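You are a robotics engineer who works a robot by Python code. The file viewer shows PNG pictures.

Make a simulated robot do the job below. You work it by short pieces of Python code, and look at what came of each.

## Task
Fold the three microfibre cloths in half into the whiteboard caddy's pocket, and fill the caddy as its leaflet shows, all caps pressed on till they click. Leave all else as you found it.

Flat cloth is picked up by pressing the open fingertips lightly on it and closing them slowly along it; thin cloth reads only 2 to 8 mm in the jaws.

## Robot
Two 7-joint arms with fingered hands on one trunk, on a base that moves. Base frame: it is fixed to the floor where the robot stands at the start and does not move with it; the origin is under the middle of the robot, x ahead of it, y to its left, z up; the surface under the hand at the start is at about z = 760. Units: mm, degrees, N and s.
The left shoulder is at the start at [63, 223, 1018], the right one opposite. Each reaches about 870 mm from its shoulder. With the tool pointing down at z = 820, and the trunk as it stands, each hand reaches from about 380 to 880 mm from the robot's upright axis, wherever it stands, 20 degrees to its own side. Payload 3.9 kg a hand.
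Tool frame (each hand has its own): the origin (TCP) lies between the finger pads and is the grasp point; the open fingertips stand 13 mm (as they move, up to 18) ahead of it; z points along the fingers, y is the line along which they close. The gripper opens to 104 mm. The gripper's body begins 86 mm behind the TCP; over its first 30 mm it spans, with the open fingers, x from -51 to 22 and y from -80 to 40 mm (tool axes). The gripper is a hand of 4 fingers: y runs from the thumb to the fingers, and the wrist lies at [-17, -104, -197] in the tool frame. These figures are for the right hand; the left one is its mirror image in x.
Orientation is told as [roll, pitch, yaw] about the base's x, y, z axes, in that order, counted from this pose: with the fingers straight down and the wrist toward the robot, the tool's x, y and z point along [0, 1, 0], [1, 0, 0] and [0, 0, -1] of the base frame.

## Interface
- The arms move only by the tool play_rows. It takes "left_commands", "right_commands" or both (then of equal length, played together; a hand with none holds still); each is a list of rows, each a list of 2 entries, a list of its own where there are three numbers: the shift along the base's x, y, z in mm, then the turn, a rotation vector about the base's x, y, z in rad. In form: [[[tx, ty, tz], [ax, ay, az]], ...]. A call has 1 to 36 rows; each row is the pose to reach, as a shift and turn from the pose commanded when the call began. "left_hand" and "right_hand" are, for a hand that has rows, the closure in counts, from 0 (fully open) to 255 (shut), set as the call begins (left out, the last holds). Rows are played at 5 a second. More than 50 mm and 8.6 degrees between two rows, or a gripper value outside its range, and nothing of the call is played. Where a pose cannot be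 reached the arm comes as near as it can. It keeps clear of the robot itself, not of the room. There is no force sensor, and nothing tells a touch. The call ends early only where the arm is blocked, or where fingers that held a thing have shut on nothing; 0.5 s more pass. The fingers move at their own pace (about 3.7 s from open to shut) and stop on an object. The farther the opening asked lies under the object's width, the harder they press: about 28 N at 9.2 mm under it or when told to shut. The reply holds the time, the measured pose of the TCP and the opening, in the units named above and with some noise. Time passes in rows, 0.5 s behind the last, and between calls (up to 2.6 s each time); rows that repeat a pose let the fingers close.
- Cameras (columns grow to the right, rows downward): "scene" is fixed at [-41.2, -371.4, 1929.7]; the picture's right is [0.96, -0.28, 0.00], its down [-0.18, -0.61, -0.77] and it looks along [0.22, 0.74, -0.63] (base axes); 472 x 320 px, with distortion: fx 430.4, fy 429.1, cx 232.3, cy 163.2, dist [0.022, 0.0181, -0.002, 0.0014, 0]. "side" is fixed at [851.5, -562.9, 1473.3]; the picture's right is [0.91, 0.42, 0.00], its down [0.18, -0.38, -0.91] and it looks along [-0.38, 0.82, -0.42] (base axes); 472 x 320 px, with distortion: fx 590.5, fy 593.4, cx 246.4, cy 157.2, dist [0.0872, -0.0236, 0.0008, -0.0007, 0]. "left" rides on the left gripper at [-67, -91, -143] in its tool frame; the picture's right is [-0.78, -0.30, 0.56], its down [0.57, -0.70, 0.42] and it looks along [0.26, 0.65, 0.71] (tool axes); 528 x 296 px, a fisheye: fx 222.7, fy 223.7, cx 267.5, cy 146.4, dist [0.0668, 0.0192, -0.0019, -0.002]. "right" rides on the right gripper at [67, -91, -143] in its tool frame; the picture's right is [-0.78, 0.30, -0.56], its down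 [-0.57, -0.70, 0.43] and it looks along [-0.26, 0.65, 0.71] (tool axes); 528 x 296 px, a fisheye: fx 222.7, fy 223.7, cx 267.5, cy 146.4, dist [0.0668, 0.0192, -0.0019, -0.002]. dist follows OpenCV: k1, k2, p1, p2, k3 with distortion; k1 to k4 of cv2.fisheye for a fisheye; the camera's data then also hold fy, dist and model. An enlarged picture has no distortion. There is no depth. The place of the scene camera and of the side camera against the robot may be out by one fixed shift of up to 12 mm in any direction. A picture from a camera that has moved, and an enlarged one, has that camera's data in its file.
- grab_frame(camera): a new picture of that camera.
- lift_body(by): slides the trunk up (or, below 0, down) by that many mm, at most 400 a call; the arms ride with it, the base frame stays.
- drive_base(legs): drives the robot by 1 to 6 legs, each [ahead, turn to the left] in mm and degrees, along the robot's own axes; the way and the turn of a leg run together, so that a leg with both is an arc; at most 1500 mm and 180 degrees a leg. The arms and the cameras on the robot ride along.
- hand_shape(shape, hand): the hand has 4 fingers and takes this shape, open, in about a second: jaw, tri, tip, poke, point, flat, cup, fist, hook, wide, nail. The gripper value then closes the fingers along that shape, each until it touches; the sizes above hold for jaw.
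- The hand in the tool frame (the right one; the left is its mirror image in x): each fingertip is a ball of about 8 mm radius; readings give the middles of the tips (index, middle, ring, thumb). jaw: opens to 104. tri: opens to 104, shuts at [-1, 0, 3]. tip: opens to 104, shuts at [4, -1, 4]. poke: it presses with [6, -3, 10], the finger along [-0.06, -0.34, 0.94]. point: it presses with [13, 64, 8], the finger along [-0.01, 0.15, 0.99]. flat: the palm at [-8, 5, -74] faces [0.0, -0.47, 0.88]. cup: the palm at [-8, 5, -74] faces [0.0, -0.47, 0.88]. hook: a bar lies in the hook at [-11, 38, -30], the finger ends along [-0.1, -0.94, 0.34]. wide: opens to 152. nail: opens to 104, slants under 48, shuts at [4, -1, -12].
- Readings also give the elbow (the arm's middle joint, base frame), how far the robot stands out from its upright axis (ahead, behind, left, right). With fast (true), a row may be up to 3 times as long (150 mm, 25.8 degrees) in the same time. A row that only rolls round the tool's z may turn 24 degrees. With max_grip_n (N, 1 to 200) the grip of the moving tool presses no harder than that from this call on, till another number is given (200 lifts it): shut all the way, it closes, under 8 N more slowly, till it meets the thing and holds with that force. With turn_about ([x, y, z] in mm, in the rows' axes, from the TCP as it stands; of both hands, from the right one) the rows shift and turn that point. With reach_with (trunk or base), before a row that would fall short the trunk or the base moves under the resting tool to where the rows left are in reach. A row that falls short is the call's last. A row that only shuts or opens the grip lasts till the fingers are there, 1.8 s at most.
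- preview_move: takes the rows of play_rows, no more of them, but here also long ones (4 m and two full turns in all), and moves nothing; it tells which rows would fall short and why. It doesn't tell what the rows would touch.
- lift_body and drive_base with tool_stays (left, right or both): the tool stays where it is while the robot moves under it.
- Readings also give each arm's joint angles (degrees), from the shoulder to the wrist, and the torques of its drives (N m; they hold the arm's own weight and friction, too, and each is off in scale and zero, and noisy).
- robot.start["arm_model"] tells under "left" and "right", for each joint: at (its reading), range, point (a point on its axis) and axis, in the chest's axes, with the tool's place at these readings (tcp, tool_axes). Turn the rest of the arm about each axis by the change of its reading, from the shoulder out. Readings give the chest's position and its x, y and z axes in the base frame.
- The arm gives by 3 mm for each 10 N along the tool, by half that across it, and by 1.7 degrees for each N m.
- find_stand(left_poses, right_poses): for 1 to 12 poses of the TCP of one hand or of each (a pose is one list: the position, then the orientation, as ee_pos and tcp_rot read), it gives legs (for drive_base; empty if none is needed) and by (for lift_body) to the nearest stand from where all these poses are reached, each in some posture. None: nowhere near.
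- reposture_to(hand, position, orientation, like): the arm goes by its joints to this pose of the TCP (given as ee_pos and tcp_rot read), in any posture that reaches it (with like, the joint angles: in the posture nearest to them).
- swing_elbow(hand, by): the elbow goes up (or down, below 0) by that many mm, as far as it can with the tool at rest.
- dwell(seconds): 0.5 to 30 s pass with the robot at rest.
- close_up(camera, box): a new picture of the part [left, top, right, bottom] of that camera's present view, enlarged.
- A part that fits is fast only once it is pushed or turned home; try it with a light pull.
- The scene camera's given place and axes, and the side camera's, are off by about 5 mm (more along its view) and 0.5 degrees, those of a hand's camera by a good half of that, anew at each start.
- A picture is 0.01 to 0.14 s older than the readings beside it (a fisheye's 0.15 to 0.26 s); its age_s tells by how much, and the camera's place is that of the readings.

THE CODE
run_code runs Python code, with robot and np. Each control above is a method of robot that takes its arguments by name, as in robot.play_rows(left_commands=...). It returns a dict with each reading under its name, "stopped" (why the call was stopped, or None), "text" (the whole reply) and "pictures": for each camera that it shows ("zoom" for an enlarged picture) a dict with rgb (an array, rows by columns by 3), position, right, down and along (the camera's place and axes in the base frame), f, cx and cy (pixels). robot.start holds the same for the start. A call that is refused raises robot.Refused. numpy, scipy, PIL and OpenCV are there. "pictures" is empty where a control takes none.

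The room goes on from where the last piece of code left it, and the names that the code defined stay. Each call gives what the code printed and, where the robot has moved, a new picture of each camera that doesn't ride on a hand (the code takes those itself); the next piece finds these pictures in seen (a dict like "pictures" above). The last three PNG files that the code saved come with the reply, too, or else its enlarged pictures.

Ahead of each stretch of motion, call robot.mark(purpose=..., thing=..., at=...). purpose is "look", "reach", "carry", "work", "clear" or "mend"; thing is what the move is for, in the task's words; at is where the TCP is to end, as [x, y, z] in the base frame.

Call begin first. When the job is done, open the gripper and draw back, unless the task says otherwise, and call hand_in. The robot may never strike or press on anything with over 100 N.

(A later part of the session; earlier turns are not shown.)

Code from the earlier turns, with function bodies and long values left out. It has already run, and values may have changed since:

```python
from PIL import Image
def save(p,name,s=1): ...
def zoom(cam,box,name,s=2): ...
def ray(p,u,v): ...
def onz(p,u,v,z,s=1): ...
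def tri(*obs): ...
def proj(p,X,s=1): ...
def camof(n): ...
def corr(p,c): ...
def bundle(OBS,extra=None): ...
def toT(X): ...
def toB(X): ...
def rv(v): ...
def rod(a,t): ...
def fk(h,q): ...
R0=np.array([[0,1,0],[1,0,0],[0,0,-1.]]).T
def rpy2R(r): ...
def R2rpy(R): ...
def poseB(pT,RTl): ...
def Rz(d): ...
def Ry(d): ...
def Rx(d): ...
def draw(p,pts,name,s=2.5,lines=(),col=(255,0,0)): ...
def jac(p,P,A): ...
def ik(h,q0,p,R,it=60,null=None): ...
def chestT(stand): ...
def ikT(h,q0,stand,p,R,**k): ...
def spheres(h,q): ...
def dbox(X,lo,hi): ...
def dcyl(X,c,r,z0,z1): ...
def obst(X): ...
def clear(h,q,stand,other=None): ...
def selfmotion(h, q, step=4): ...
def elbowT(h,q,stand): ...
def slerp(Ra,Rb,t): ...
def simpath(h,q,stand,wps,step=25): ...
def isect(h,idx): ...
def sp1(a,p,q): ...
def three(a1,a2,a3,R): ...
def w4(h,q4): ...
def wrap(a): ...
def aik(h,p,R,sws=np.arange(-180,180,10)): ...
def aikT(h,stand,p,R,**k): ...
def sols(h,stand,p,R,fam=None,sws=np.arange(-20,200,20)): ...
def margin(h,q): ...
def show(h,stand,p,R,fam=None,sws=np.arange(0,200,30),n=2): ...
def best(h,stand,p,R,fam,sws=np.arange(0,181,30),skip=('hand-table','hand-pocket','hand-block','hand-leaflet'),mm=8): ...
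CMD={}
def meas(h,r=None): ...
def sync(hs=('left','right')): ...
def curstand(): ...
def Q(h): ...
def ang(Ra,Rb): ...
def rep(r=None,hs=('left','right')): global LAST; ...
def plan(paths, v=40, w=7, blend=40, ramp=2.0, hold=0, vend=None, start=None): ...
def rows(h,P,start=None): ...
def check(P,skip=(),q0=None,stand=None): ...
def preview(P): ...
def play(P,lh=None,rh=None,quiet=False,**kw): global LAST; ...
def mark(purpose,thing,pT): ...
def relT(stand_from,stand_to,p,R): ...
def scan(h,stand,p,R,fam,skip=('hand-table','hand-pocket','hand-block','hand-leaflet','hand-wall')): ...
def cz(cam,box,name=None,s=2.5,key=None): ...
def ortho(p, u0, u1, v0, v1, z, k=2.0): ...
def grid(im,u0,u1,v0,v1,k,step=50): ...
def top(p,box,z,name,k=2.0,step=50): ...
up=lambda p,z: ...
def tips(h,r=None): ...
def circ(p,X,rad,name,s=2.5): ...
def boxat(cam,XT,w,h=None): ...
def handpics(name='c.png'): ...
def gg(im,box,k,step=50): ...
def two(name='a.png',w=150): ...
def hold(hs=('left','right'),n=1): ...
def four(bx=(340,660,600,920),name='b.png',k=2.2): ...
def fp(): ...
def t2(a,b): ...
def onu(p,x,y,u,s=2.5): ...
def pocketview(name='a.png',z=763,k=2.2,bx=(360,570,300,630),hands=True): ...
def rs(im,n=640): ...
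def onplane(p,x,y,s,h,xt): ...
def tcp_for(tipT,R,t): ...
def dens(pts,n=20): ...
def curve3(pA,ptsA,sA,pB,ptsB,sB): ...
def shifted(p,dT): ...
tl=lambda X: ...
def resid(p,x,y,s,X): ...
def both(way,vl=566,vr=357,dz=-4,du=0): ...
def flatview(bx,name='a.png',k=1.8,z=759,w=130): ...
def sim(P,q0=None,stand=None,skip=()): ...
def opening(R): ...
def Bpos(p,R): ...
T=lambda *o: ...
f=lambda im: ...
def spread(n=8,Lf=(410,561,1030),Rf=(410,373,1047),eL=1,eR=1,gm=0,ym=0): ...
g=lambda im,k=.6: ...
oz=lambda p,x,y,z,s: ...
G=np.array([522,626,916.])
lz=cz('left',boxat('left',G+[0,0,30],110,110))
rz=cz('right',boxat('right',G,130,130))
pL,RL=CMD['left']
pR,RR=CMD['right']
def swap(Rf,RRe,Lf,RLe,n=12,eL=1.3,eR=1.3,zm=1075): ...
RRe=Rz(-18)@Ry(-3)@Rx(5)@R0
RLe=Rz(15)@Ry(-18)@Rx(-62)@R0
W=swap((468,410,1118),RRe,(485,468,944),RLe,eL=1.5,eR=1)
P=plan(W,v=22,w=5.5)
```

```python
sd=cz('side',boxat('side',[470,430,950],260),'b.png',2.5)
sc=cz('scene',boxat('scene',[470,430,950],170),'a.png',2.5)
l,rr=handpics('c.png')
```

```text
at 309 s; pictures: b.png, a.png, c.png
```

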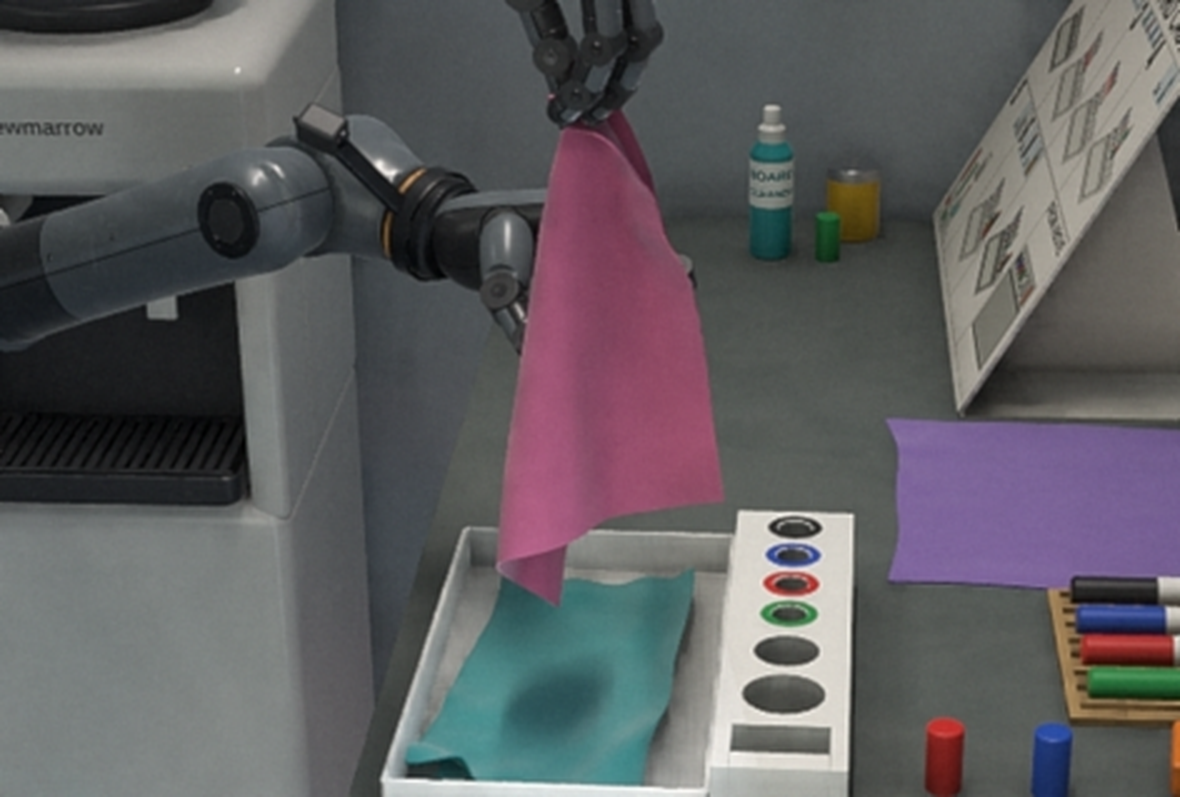

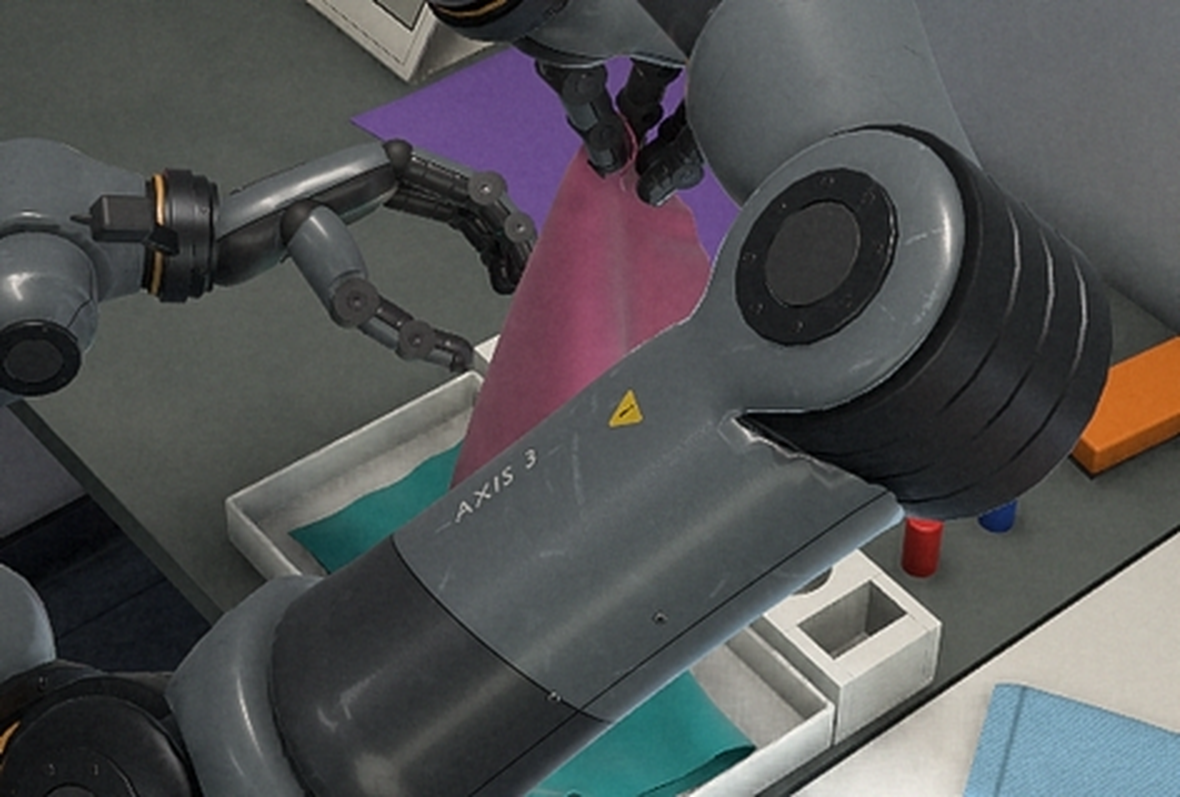

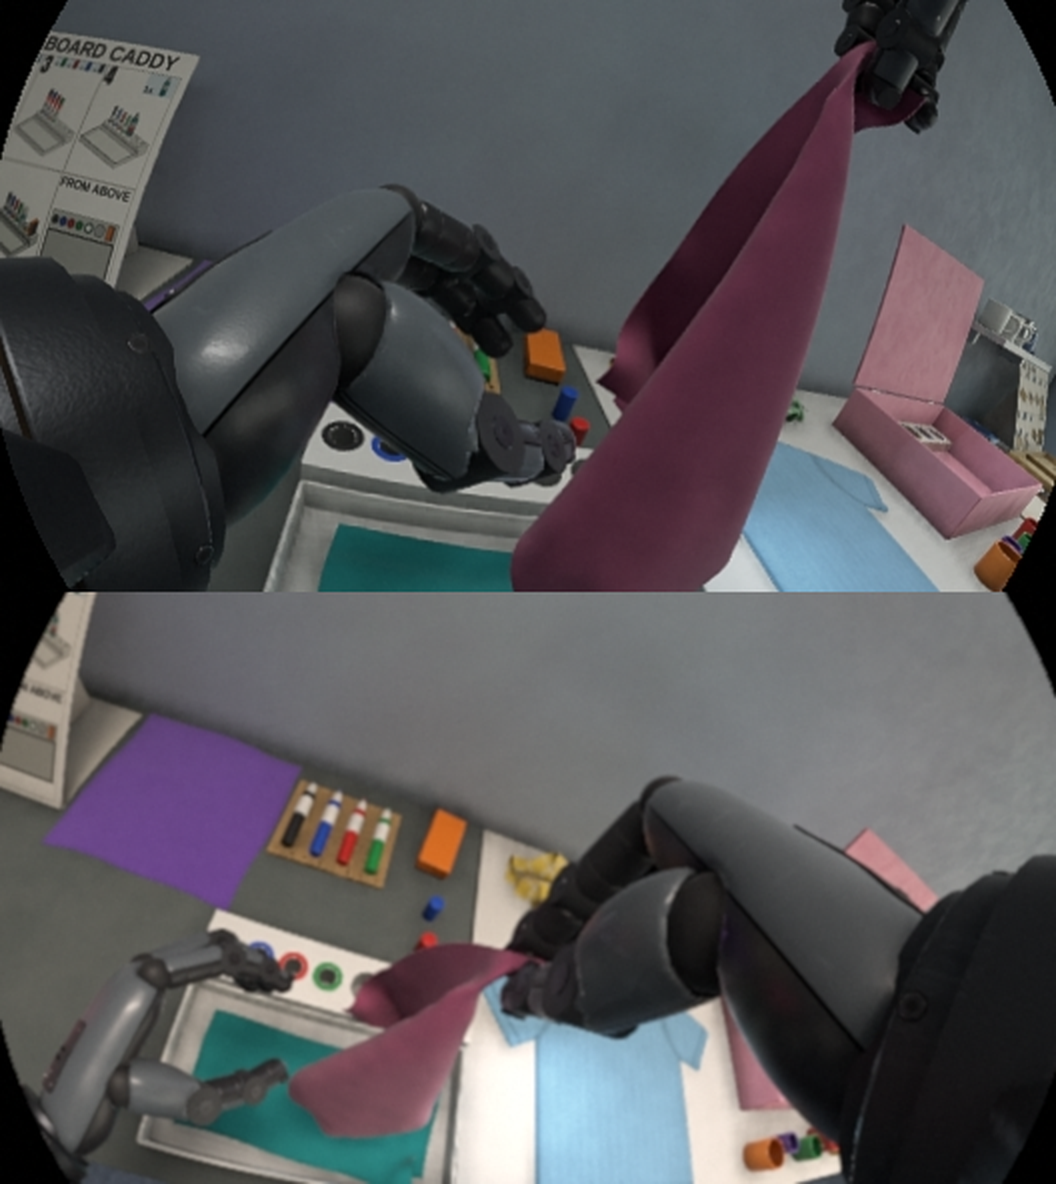

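```python
lz=cz('left',[250,120,370,240],'a.png',2); rz=cz('right',[140,165,240,265],'b.png',2)
```

```text
at 311 s; pictures: a.png, b.png
```

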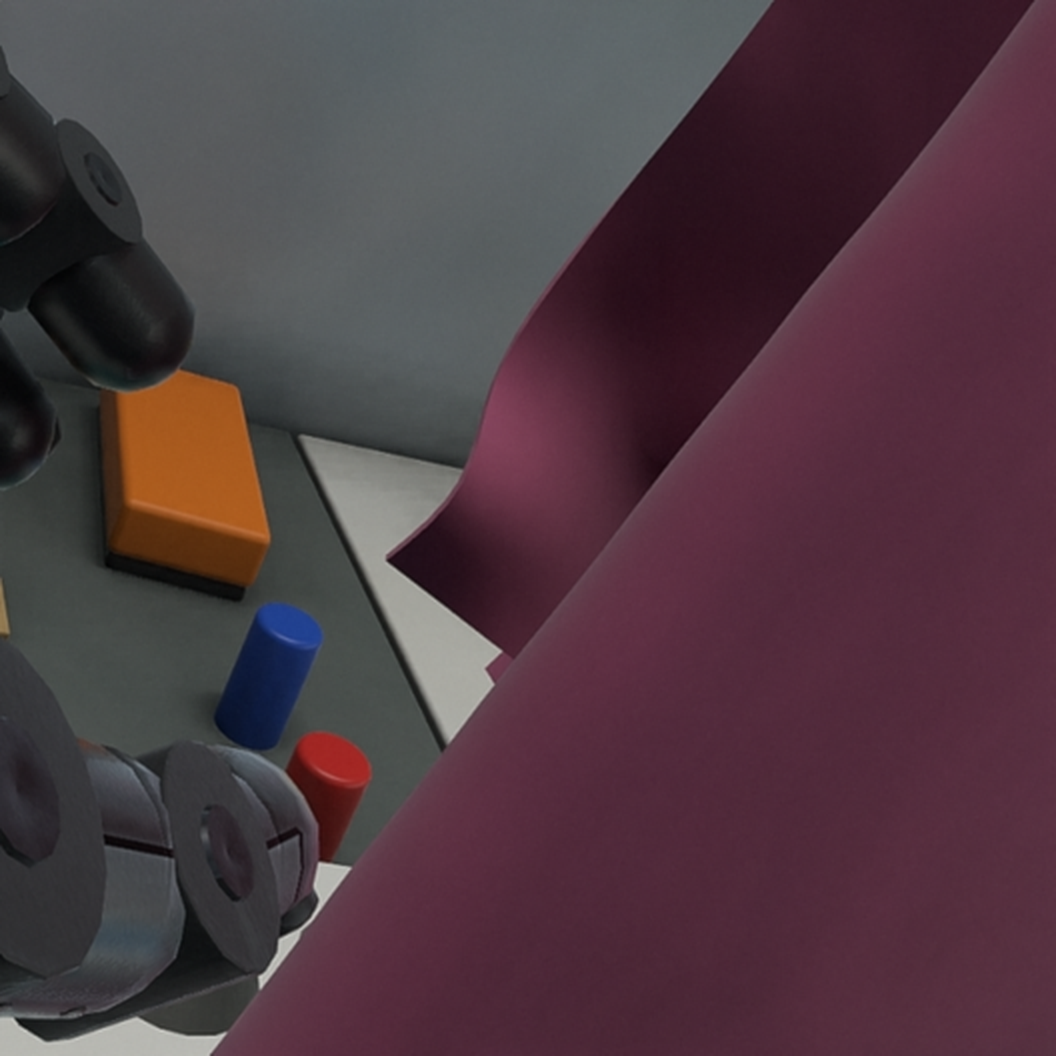

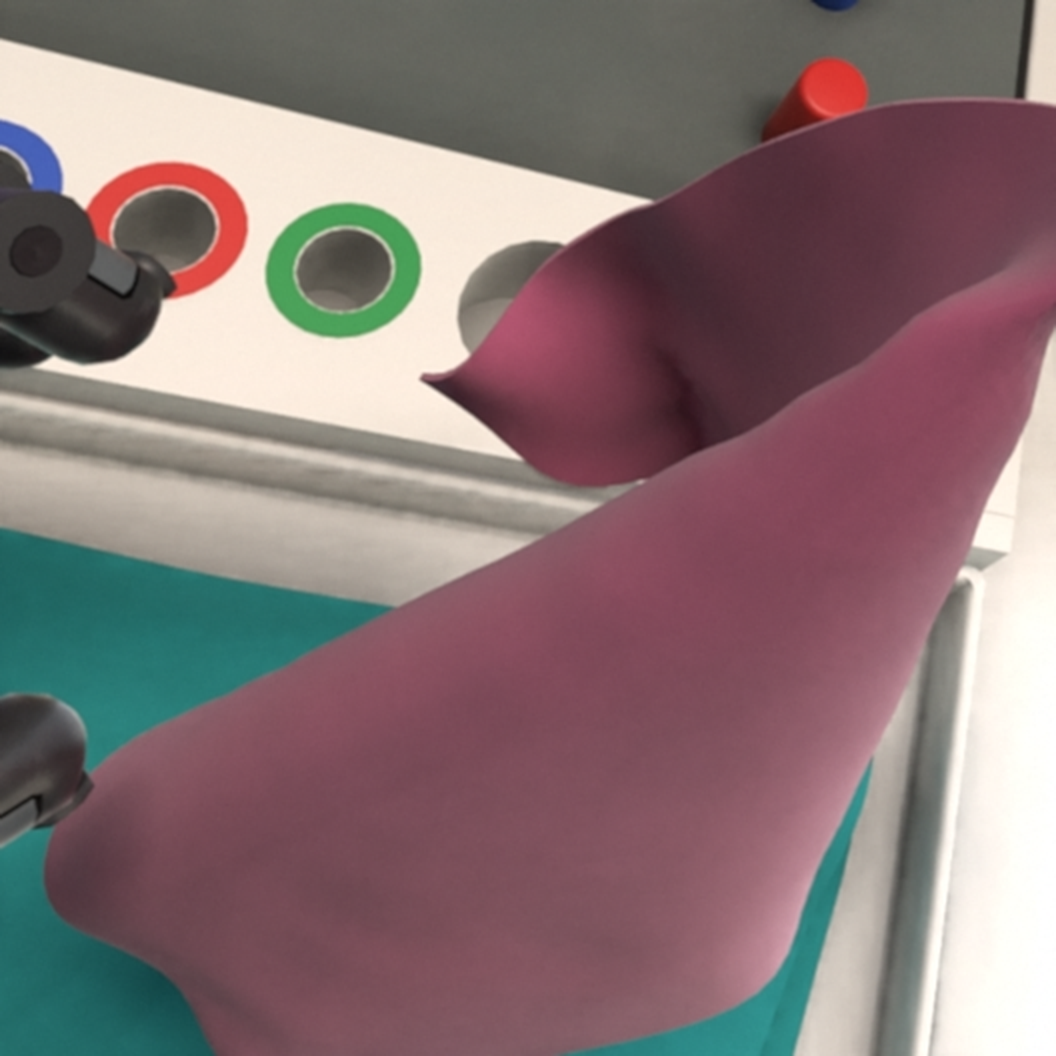

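```python
print('A',T((lz,387,557,2),(rz,421,377,2)))
print('side',curve3(lz,[(387,557),(430,518),(465,470),(485,410),(510,345),(570,260),(650,160),(770,5)],2,rz,[(421,377),(455,370),(490,330),(530,275),(590,228),(650,205),(750,150),(870,108),(1000,98)],2))
print('bottom',curve3(lz,[(387,557),(430,592),(475,628),(514,657)],2,rz,[(421,377),(460,405),(500,440),(540,475),(590,487),(640,482)],2))
print('fold',T((lz,515,570,2),(rz,48,870,2)))
for t in tips('left'): print(toT(t).round(1),'left px',(proj(lz,t)[0]+.5)*2,'right px',(proj(rz,t)[0]+.5)*2)
```

```text
A (array([505.1, 465.4, 932.6]), [2.6, 2.6])
side [[ 531.4  451.   917.4    2.3]
 [ 526.4  451.3  928.3    1.1]
 [ 521.8  452.4  939.3    0.8]
 [ 518.   454.5  950.1    1.7]
 [ 513.8  456.5  961.4    2.5]
 [ 507.4  457.9  976.8    2. ]
 [ 499.6  459.4  993.7    1.1]
 [ 490.   461.1 1015.8    0. ]]
bottom [[505.1 465.4 932.6   2.6]
 [503.5 461.6 930.8   0.1]
 [501.2 454.8 928.2   0. ]
 [498.6 449.6 926.6   0.1]]
fold (array([428.3, 495.2, 977.3]), [4.9, 4.9])
[497.5 509.5 960.7] left px [162.3 334.6] right px [ 98. 294.]
[500.3 519.5 944. ] left px [ 30.7 432.8] right px [ 20.4 301.9]
[501.5 534.6 928.1] left px [-134.2  518.7] right px [-95.9 309.6]
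[444.7 500.7 935.9] left px [272.3 858.5] right px [ 11.3 744.1]
at 311 s; pictures: none, as the robot has not moved
```

```python
RLg=Rz(2)@Ry(-18)@Rx(-62)@R0; print(RLg[:,2])
pre=np.array([500,478,942.])
P=plan({'left':[(pre,RLg)]},v=14,w=4); q=check(P)
check(plan({'left':[((502,441,942),RLg)]},start={'left':(pre,RLg)}),q0=q)
mark('reach','pink cloth',pre); play(P,lh=178)
```

```text
[ 0.2 -0.9 -0.4]
  sim left rows 5 err 0.0 margin 25 q [ 32.  36. -42. 109.  70. -25.  39.] el [ 46. 786. 942.] [(101, 'elbow-disp', 4), (120, 'elbow-jug', 4), (140, 'fore-chest', 0), (144, 'hand-block', 4)]
  sim left rows 3 err 0.0 margin 35 q [ 32.  30. -44. 108.  59. -26.  45.] el [ 56. 760. 925.] [(107, 'elbow-disp', 0), (127, 'elbow-jug', 0), (144, 'hand-block', 0), (146, 'hand-pocket', 0)]
t 312.7 stopped: None stand [ -56.6  360.8   21.1 1132.2]
  NOTE ["left joints allow a turn about the tool's z of: [0.0, -150.0]"]
  left [500.8 478.  942.1] rpy [-62.1 -18.2   2.1] err [ 0.8 -0.   0.1] 0.2 w 29.4 q [ 33.  37. -43. 109.  70. -24.  39.] el [ 47. 789. 945.] [(98, 'elbow-disp'), (117, 'elbow-jug')]
at 313 s; pictures: scene, side
```

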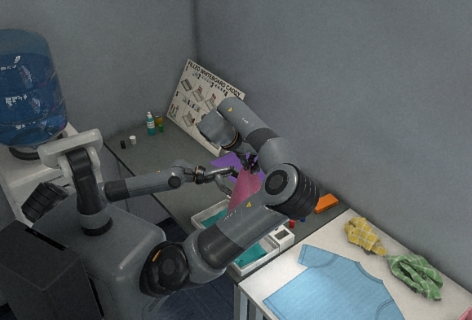

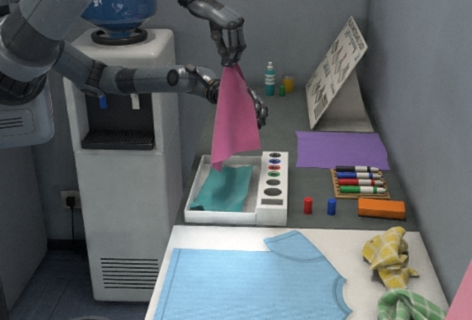

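```python
lz=cz('left',boxat('left',[502,462,940],120,120),'a.png',2); rz=cz('right',boxat('right',[500,462,940],100,100),'b.png',2)
for t in tips('left'): print(toT(t).round(1),'left px',(proj(lz,t)[0]+.5)*2,'right px',(proj(rz,t)[0]+.5)*2)
```

```text
[521.9 470.4 954.8] left px [413.9 267.8] right px [598.6 303. ]
[527.2 480.2 938.9] left px [273.  359.2] right px [529.  296.5]
[532.  493.9 923. ] left px [108.9 446.5] right px [439.6 287.9]
[478.7 474.7 934.4] left px [488.2 693.9] right px [470.6 597.7]
at 313 s; pictures: a.png, b.png
```

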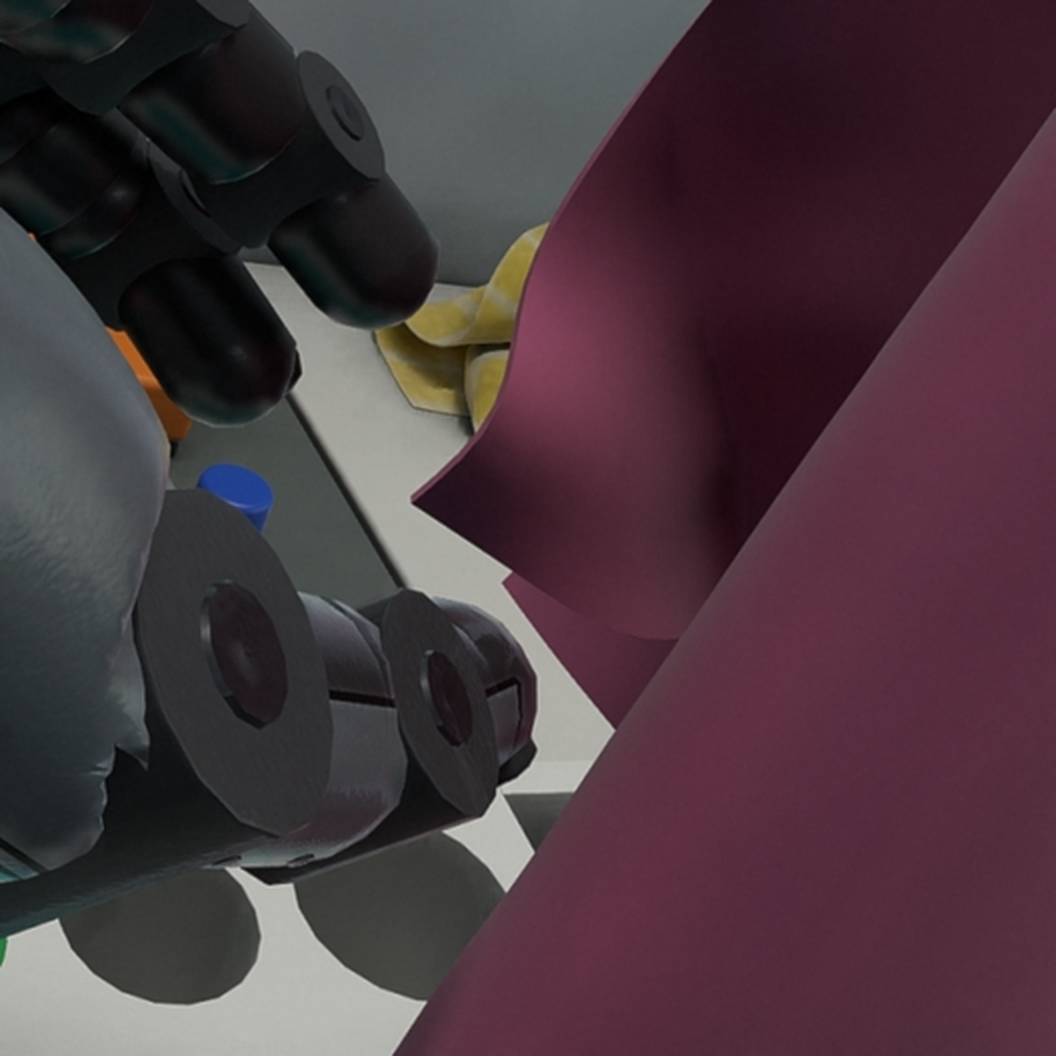

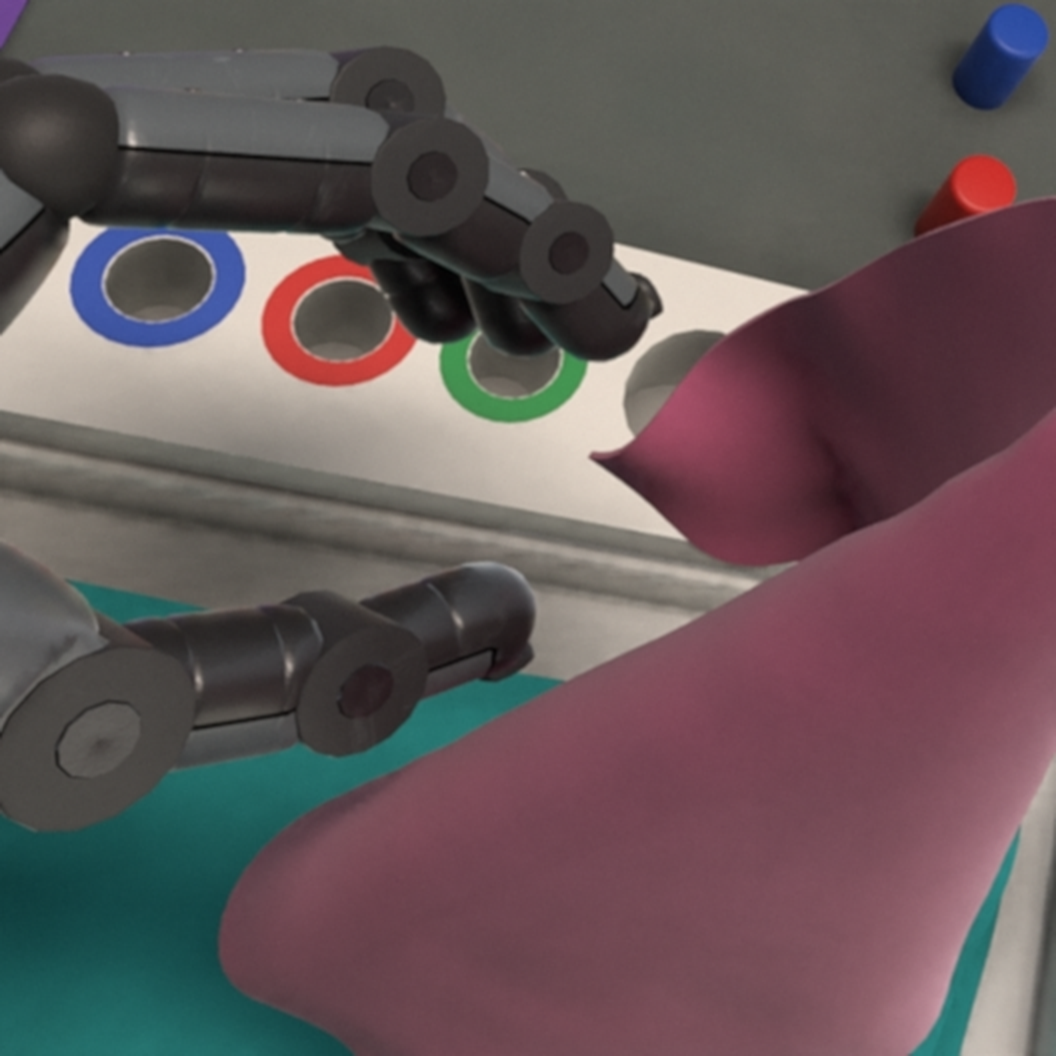

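```python
rzs=shifted(rz,(0,1.5,0))
A,e=T((lz,412,500,2),(rz,590,456,2)); print(A,e); p,R=meas('left'); print(R.T@(A-p))
print('bottom',curve3(lz,[(412,500),(470,540),(520,578),(580,612),(630,635),(678,638)],2,rz,[(590,456),(630,485),(670,522),(710,555),(760,566),(800,560)],2))
print('side',curve3(lz,[(412,500),(455,460),(495,405),(515,330),(548,225),(620,120),(710,0)],2,rz,[(590,456),(622,450),(660,410),(700,358),(760,312),(812,292),(900,245),(1050,198)],2))
print('side',curve3(rz,[(622,450),(660,410),(700,358),(760,312),(812,292),(900,245)],2,lz,[(412,500),(455,460),(495,405),(515,330),(548,225),(620,120),(710,0)],2))
```

```text
[507.  465.7 932.8] [3.5, 3.5]
[ 3.5  2.5 16. ]
bottom [[507.  465.7 932.8   3.5]
 [504.6 462.8 931.9   0. ]
 [502.5 456.1 928.5   0. ]
 [499.1 449.2 926.7   0. ]
 [496.2 443.9 926.    0.1]
 [493.3 440.1 927.9   0. ]]
side [[548.6 438.5 904.2   0.9]
 [542.9 439.6 915.6   0. ]
 [534.4 443.4 930.    0. ]
 [532.1 444.9 941.6   1.4]
 [526.6 448.2 958.1   3.1]
 [517.1 451.8 976.1   2.9]
 [509.6 453.5 993.5   2.3]]
side [[505.1 462.2 944.    3.6]
 [513.7 456.8 939.8   2.5]
 [524.5 450.6 935.2   0.5]
 [544.1 439.  914.5   0. ]
 [549.1 431.5 918.8   0.8]
 [570.6 413.9 905.    1.5]]
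at 313 s; pictures: none, as the robot has not moved
```

```python
G=np.array([503,445,944.])
mark('reach','pink cloth',G); play(plan({'left':[(G,RLg)]},v=12,w=4))
lz=cz('left',boxat('left',G,120,120)); rz=cz('right',boxat('right',G,90,90))
Image.fromarray(np.hstack([f(lz['rgb']),f(rz['rgb'])])).resize((1480,740),Image.LANCZOS).save('a.png')
```

```text
t 314.7 stopped: None stand [ -56.7  360.7   21.1 1132.2]
  NOTE ["left joints allow a turn about the tool's z of: [10.0, -150.0]"]
  left [503.5 445.6 944.4] rpy [-62.1 -18.1   2.2] err [0.5 0.6 0.4] 0.2 w 29.4 q [ 32.  31. -44. 109.  59. -26.  46.] el [ 56. 765. 929.] [(122, 'elbow-disp'), (144, 'elbow-jug')]
at 315 s; pictures: scene, side, a.png
```

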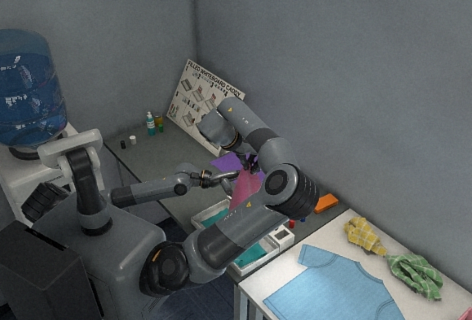

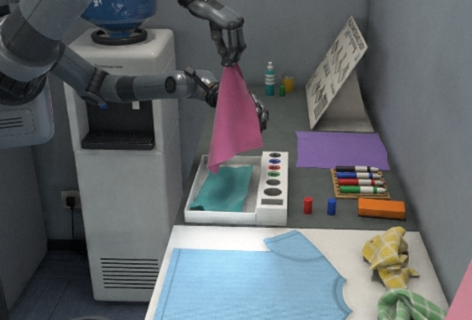

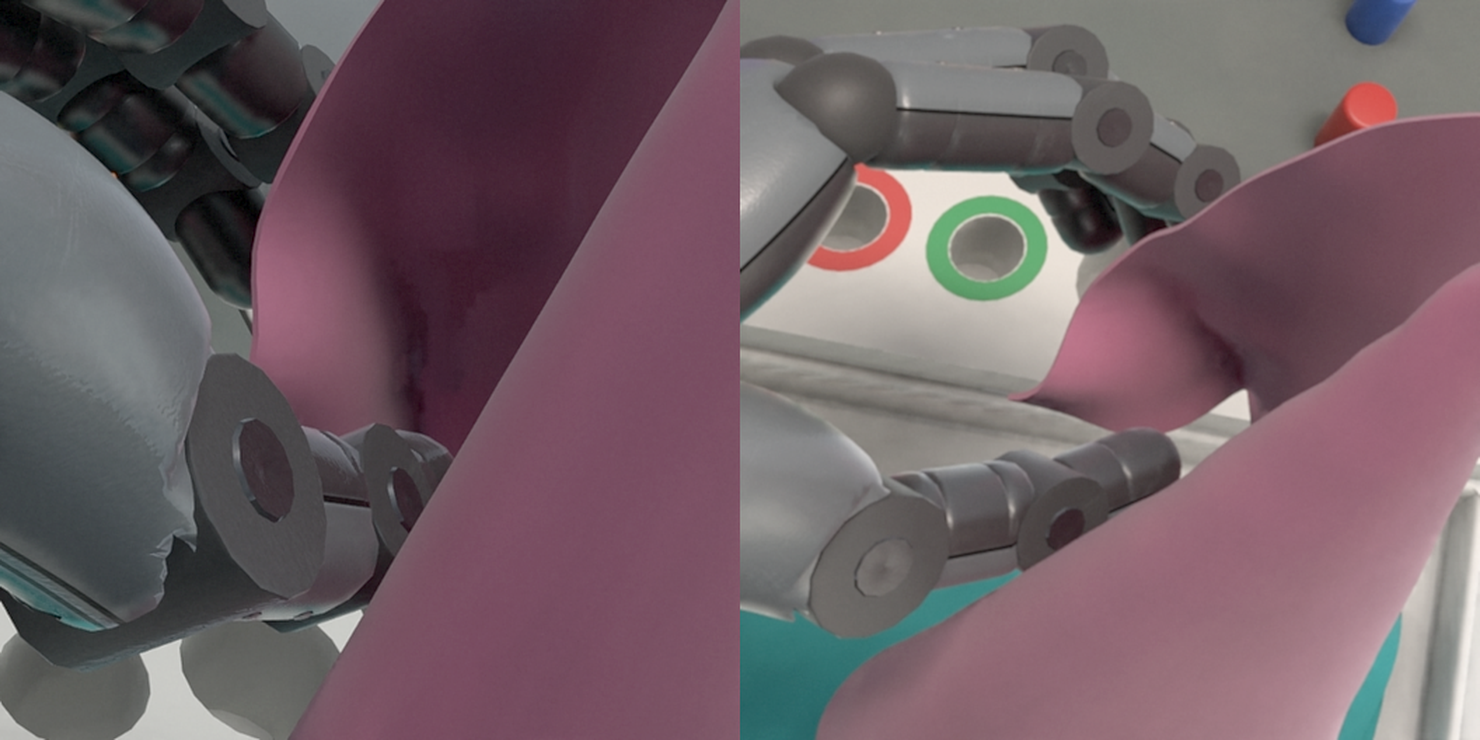

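```python
play(hold(('left',),2),lh=255,max_grip_n=14)
lz=cz('left',boxat('left',G,120,120)); rz=cz('right',boxat('right',G,90,90))
Image.fromarray(np.hstack([f(lz['rgb']),f(rz['rgb'])])).resize((1480,740),Image.LANCZOS).save('a.png')
pL,RL=CMD['left']; pR,RR=CMD['right']
RLf=Rz(-15)@Ry(-13)@Rx(-10)@R0; RRf=Rz(-35)@Ry(-12)@Rx(-5)@R0
def spread2(Lf,Rf,n=8,dmid=185,zr=None):
    Lf=np.array(Lf,float);Rf=np.array(Rf,float); d0=pL-pR; d1=Lf-Rf; out={'left':[],'right':[]}; n0,n1=np.linalg.norm(d0),np.linalg.norm(d1)
    th=np.arccos(d0@d1/n0/n1)
    for t in np.linspace(0,1,n+1)[1:]:
        d=(np.sin((1-t)*th)*d0/n0+np.sin(t*th)*d1/n1)/np.sin(th)*np.interp(t,[0,.6,1],[n0,dmid,n1])
        Rp_=pR+(Rf-pR)*t; Rp_[2]=np.interp(t,[0,.5,1],[pR[2],pR[2]-10,Rf[2]])
        out['left'].append((Rp_+d,slerp(RL,RLf,t))); out['right'].append((Rp_,slerp(RR,RRf,t)))
    return out
W=spread2((402,563,1040),(402,361,1040)); P=plan(W,v=22,w=5.5); check(P)
for a,b in zip(W['left'],W['right']): print(a[0].round(0),b[0].round(0))
```

```text
t 319.6 stopped: None stand [ -56.5  360.9   21.1 1132.1]
  NOTE ["left joints allow a turn about the tool's z of: [10.0, -150.0]"]
  left [503.6 445.5 944.4] rpy [-62.1 -18.1   2.2] err [0.6 0.5 0.4] 0.2 w 0.0 q [ 32.  31. -44. 109.  59. -26.  46.] el [ 56. 765. 929.] [(122, 'elbow-disp'), (144, 'elbow-jug')]
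  sim left rows 11 err 0.0 margin 8 q [ 48.  62. -37. 136.  61. -64.  46.] el [  30.  868. 1075.] [(33, 'elbow-jug', 10), (41, 'elbow-disp', 7), (55, 'cam-owrist', 10), (64, 'cam-ocam', 9)]
  sim right rows 11 err 0.0 margin 17 q [ 138.   59. -117.  121.  -87.   98.  -53.] el [ 295.  143. 1374.] [(55, 'wrist-ocam', 10), (64, 'cam-ocam', 9), (163, 'wrist-chest', 10), (188, 'hand-ocam', 0)]
[493. 469. 949.] [ 460.  404. 1116.]
[482. 491. 959.] [ 452.  398. 1113.]
[471. 511. 974.] [ 443.  392. 1110.]
[458. 528. 993.] [ 435.  386. 1108.]
[ 445.  541. 1001.] [ 427.  379. 1091.]
[ 431.  553. 1011.] [ 418.  373. 1074.]
[ 417.  561. 1024.] [ 410.  367. 1057.]
[ 402.  563. 1040.] [ 402.  361. 1040.]
at 320 s; pictures: scene, side, a.png
```

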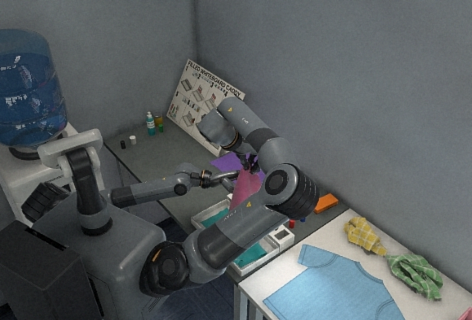

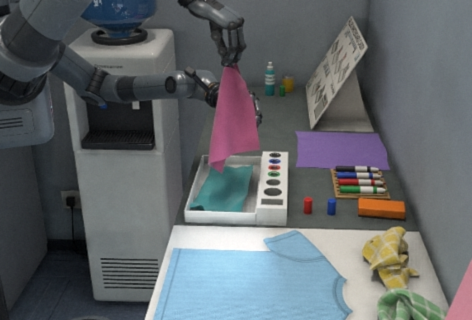

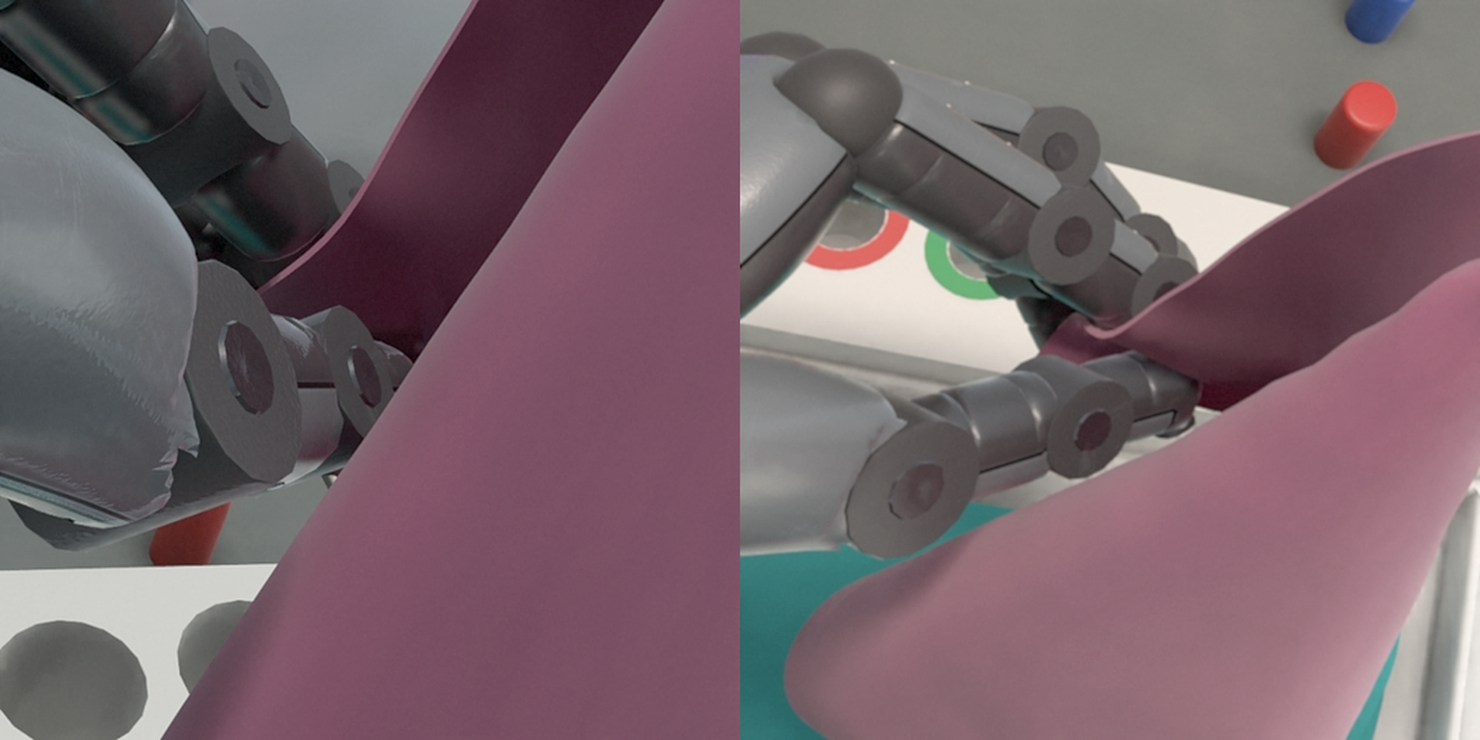

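```python
RLf=Rz(-15)@Ry(-13)@Rx(-14)@R0
Lw=[(492,475,952),(476,512,976),(456,543,1012),(432,560,1040),(408,563,1042)]
Rw=[(462,405,1118),(452,396,1118),(440,385,1114),(424,370,1090),(406,361,1042)]
ts=[.15,.38,.62,.85,1]
W={'left':[(a,slerp(RL,RLf,t)) for a,t in zip(Lw,ts)],'right':[(a,slerp(RR,RRf,t)) for a,t in zip(Rw,ts)]}
P=plan(W,v=20,w=5,blend=30); check(P)
print([round(np.linalg.norm(a[0]-b[0])) for a,b in zip(P['left'],P['right'])])
if preview(P):
    mark('work','pink cloth',Lw[-1]); play(P)
```

```text
sim left rows 13 err 0.1 margin 10 q [ 48.  62. -36. 134.  66. -61.  45.] el [  29.  868. 1075.] [(33, 'elbow-jug', 11), (45, 'elbow-disp', 7), (64, 'cam-owrist', 12), (68, 'cam-ocam', 10)]
  sim right rows 13 err 0.1 margin 17 q [ 138.   59. -117.  121.  -87.   98.  -54.] el [ 295.  141. 1374.] [(64, 'wrist-ocam', 12), (68, 'cam-ocam', 10), (167, 'wrist-chest', 12), (189, 'hand-ocam', 0)]
[181, 181, 182, 182, 183, 184, 186, 189, 192, 196, 198, 200, 202]
  preview: every row is in reach
t 325.2 stopped: None stand [ -56.5  360.9   21.1 1131.2]
  NOTE ["left joints allow a turn about the tool's z of: [210.0, -40.0]", "right joints allow a turn about the tool's z of: [250.0, -90.0]"]
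  left [ 408.1  562.2 1042.4] rpy [-14.1 -13.2 -14.9] err [ 0.1 -0.8  0.4] 0.2 w 0.0 q [ 48.  62. -35. 134.  65. -61.  45.] el [  29.  867. 1072.] [(33, 'elbow-jug'), (52, 'elbow-disp')]
  right [ 406.1  360.  1041.5] rpy [ -5.1 -11.9 -34.9] err [ 0.1 -1.  -0.5] 0.2 w 0.0 q [ 139.   60. -118.  121.  -87.   97.  -54.] el [ 292.  141. 1376.] [(65, 'wrist-ocam'), (167, 'wrist-chest')]
at 325 s; pictures: scene, side
```

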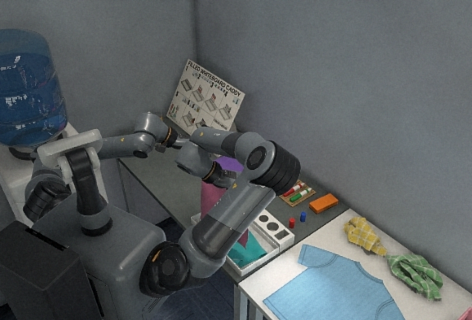

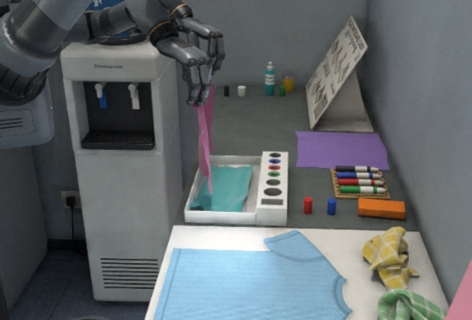

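```python
c=[410,466,880]
sc=cz('scene',boxat('scene',c,150),'a.png',2.5)
sd=cz('side',boxat('side',c,220),'b.png',2.5)
l,rr=handpics('c.png')
```

```text
at 326 s; pictures: a.png, b.png, c.png
```

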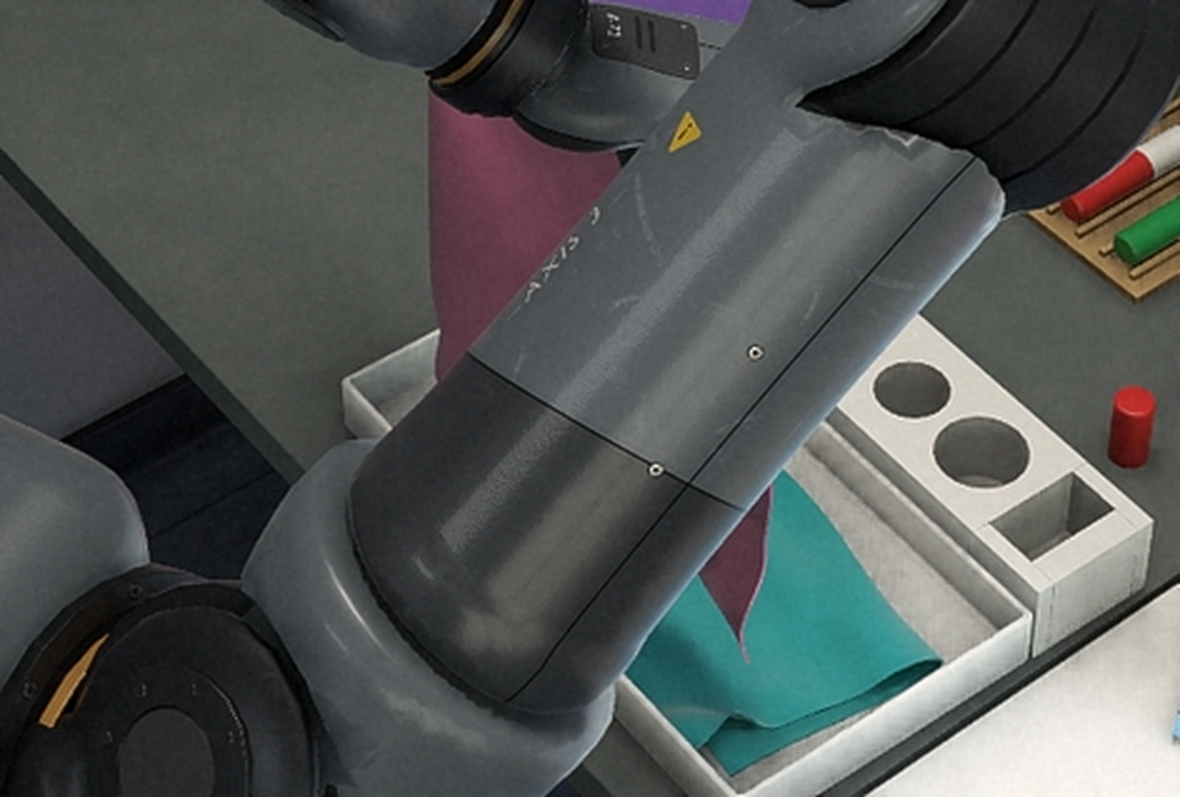

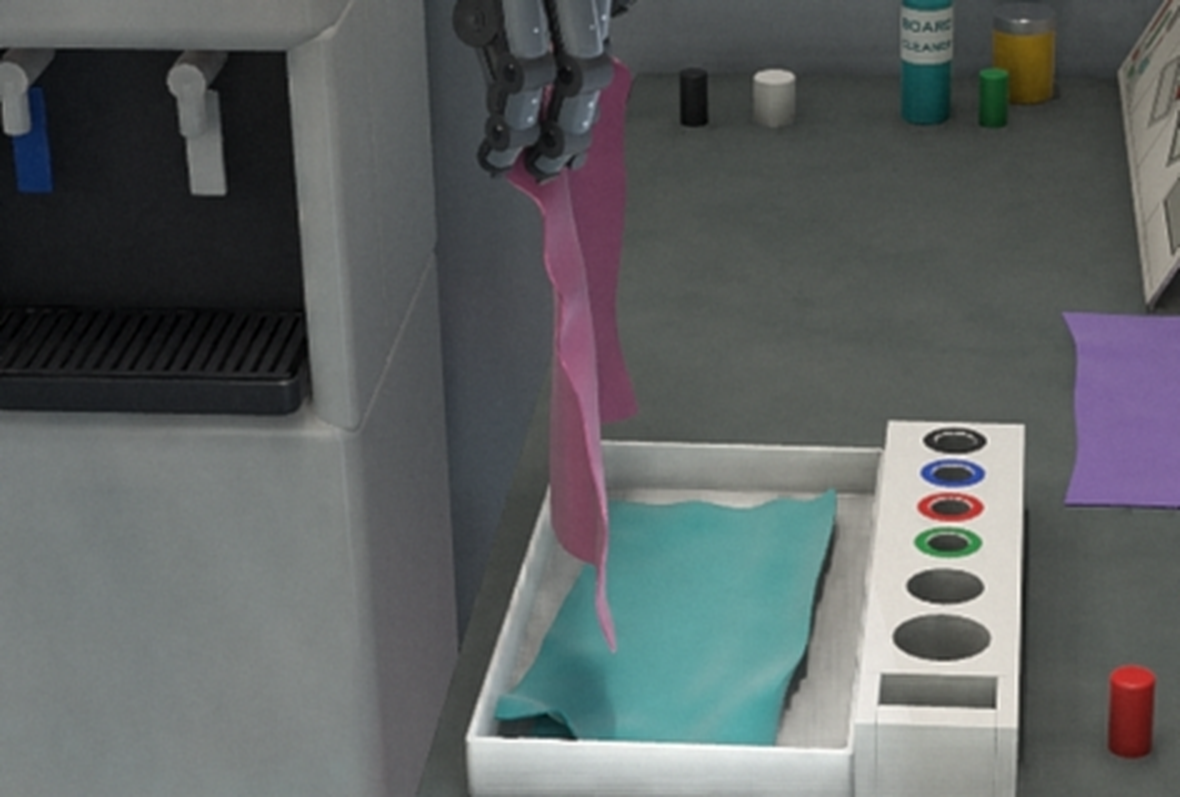

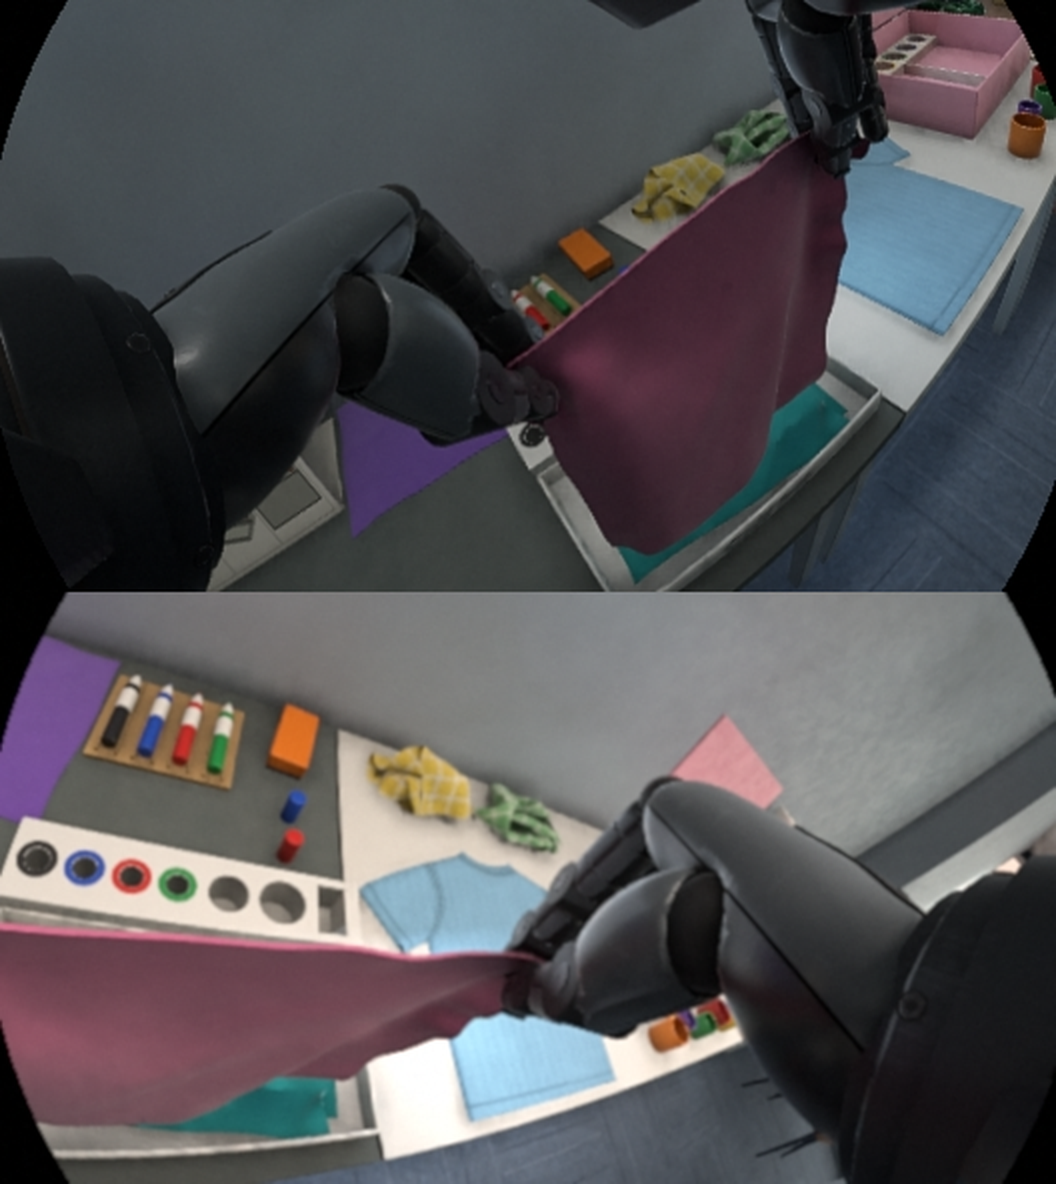

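```python
lz=cz('left',boxat('left',[410,480,810],200,160),'c.png',2.2)
lc=corr(l,np.zeros(6))
print('RB',T((sd,613,652,2.5),(sc,747,662,2.5)),T((sd,613,652,2.5),(lc,824,377,2)))
print('LB',T((sd,636,415,2.5),(lc,612,546,2)))
for px in[(612,546),(650,555),(680,537),(720,505),(755,475),(768,445),(775,410),(800,392),(824,377)]: print(px,oz(lc,*px,808,2))
```

```text
RB (array([423.7, 373. , 795.5]), [6.6, 6.6]) (array([424.7, 356.9, 808. ]), [5.8, 5.8])
LB (array([422.2, 590.6, 817.5]), [4.9, 4.9])
(612, 546) [431.2 592.7 808. ]
(650, 555) [405.2 572.3 808. ]
(680, 537) [401.5 545.  808. ]
(720, 505) [400.5 504.3 808. ]
(755, 475) [399.6 466.6 808. ]
(768, 445) [410.9 439.9 808. ]
(775, 410) [429.7 411.1 808. ]
(800, 392) [425.2 382.6 808. ]
(824, 377) [418.8 356.3 808. ]
at 329 s; pictures: c.png
```

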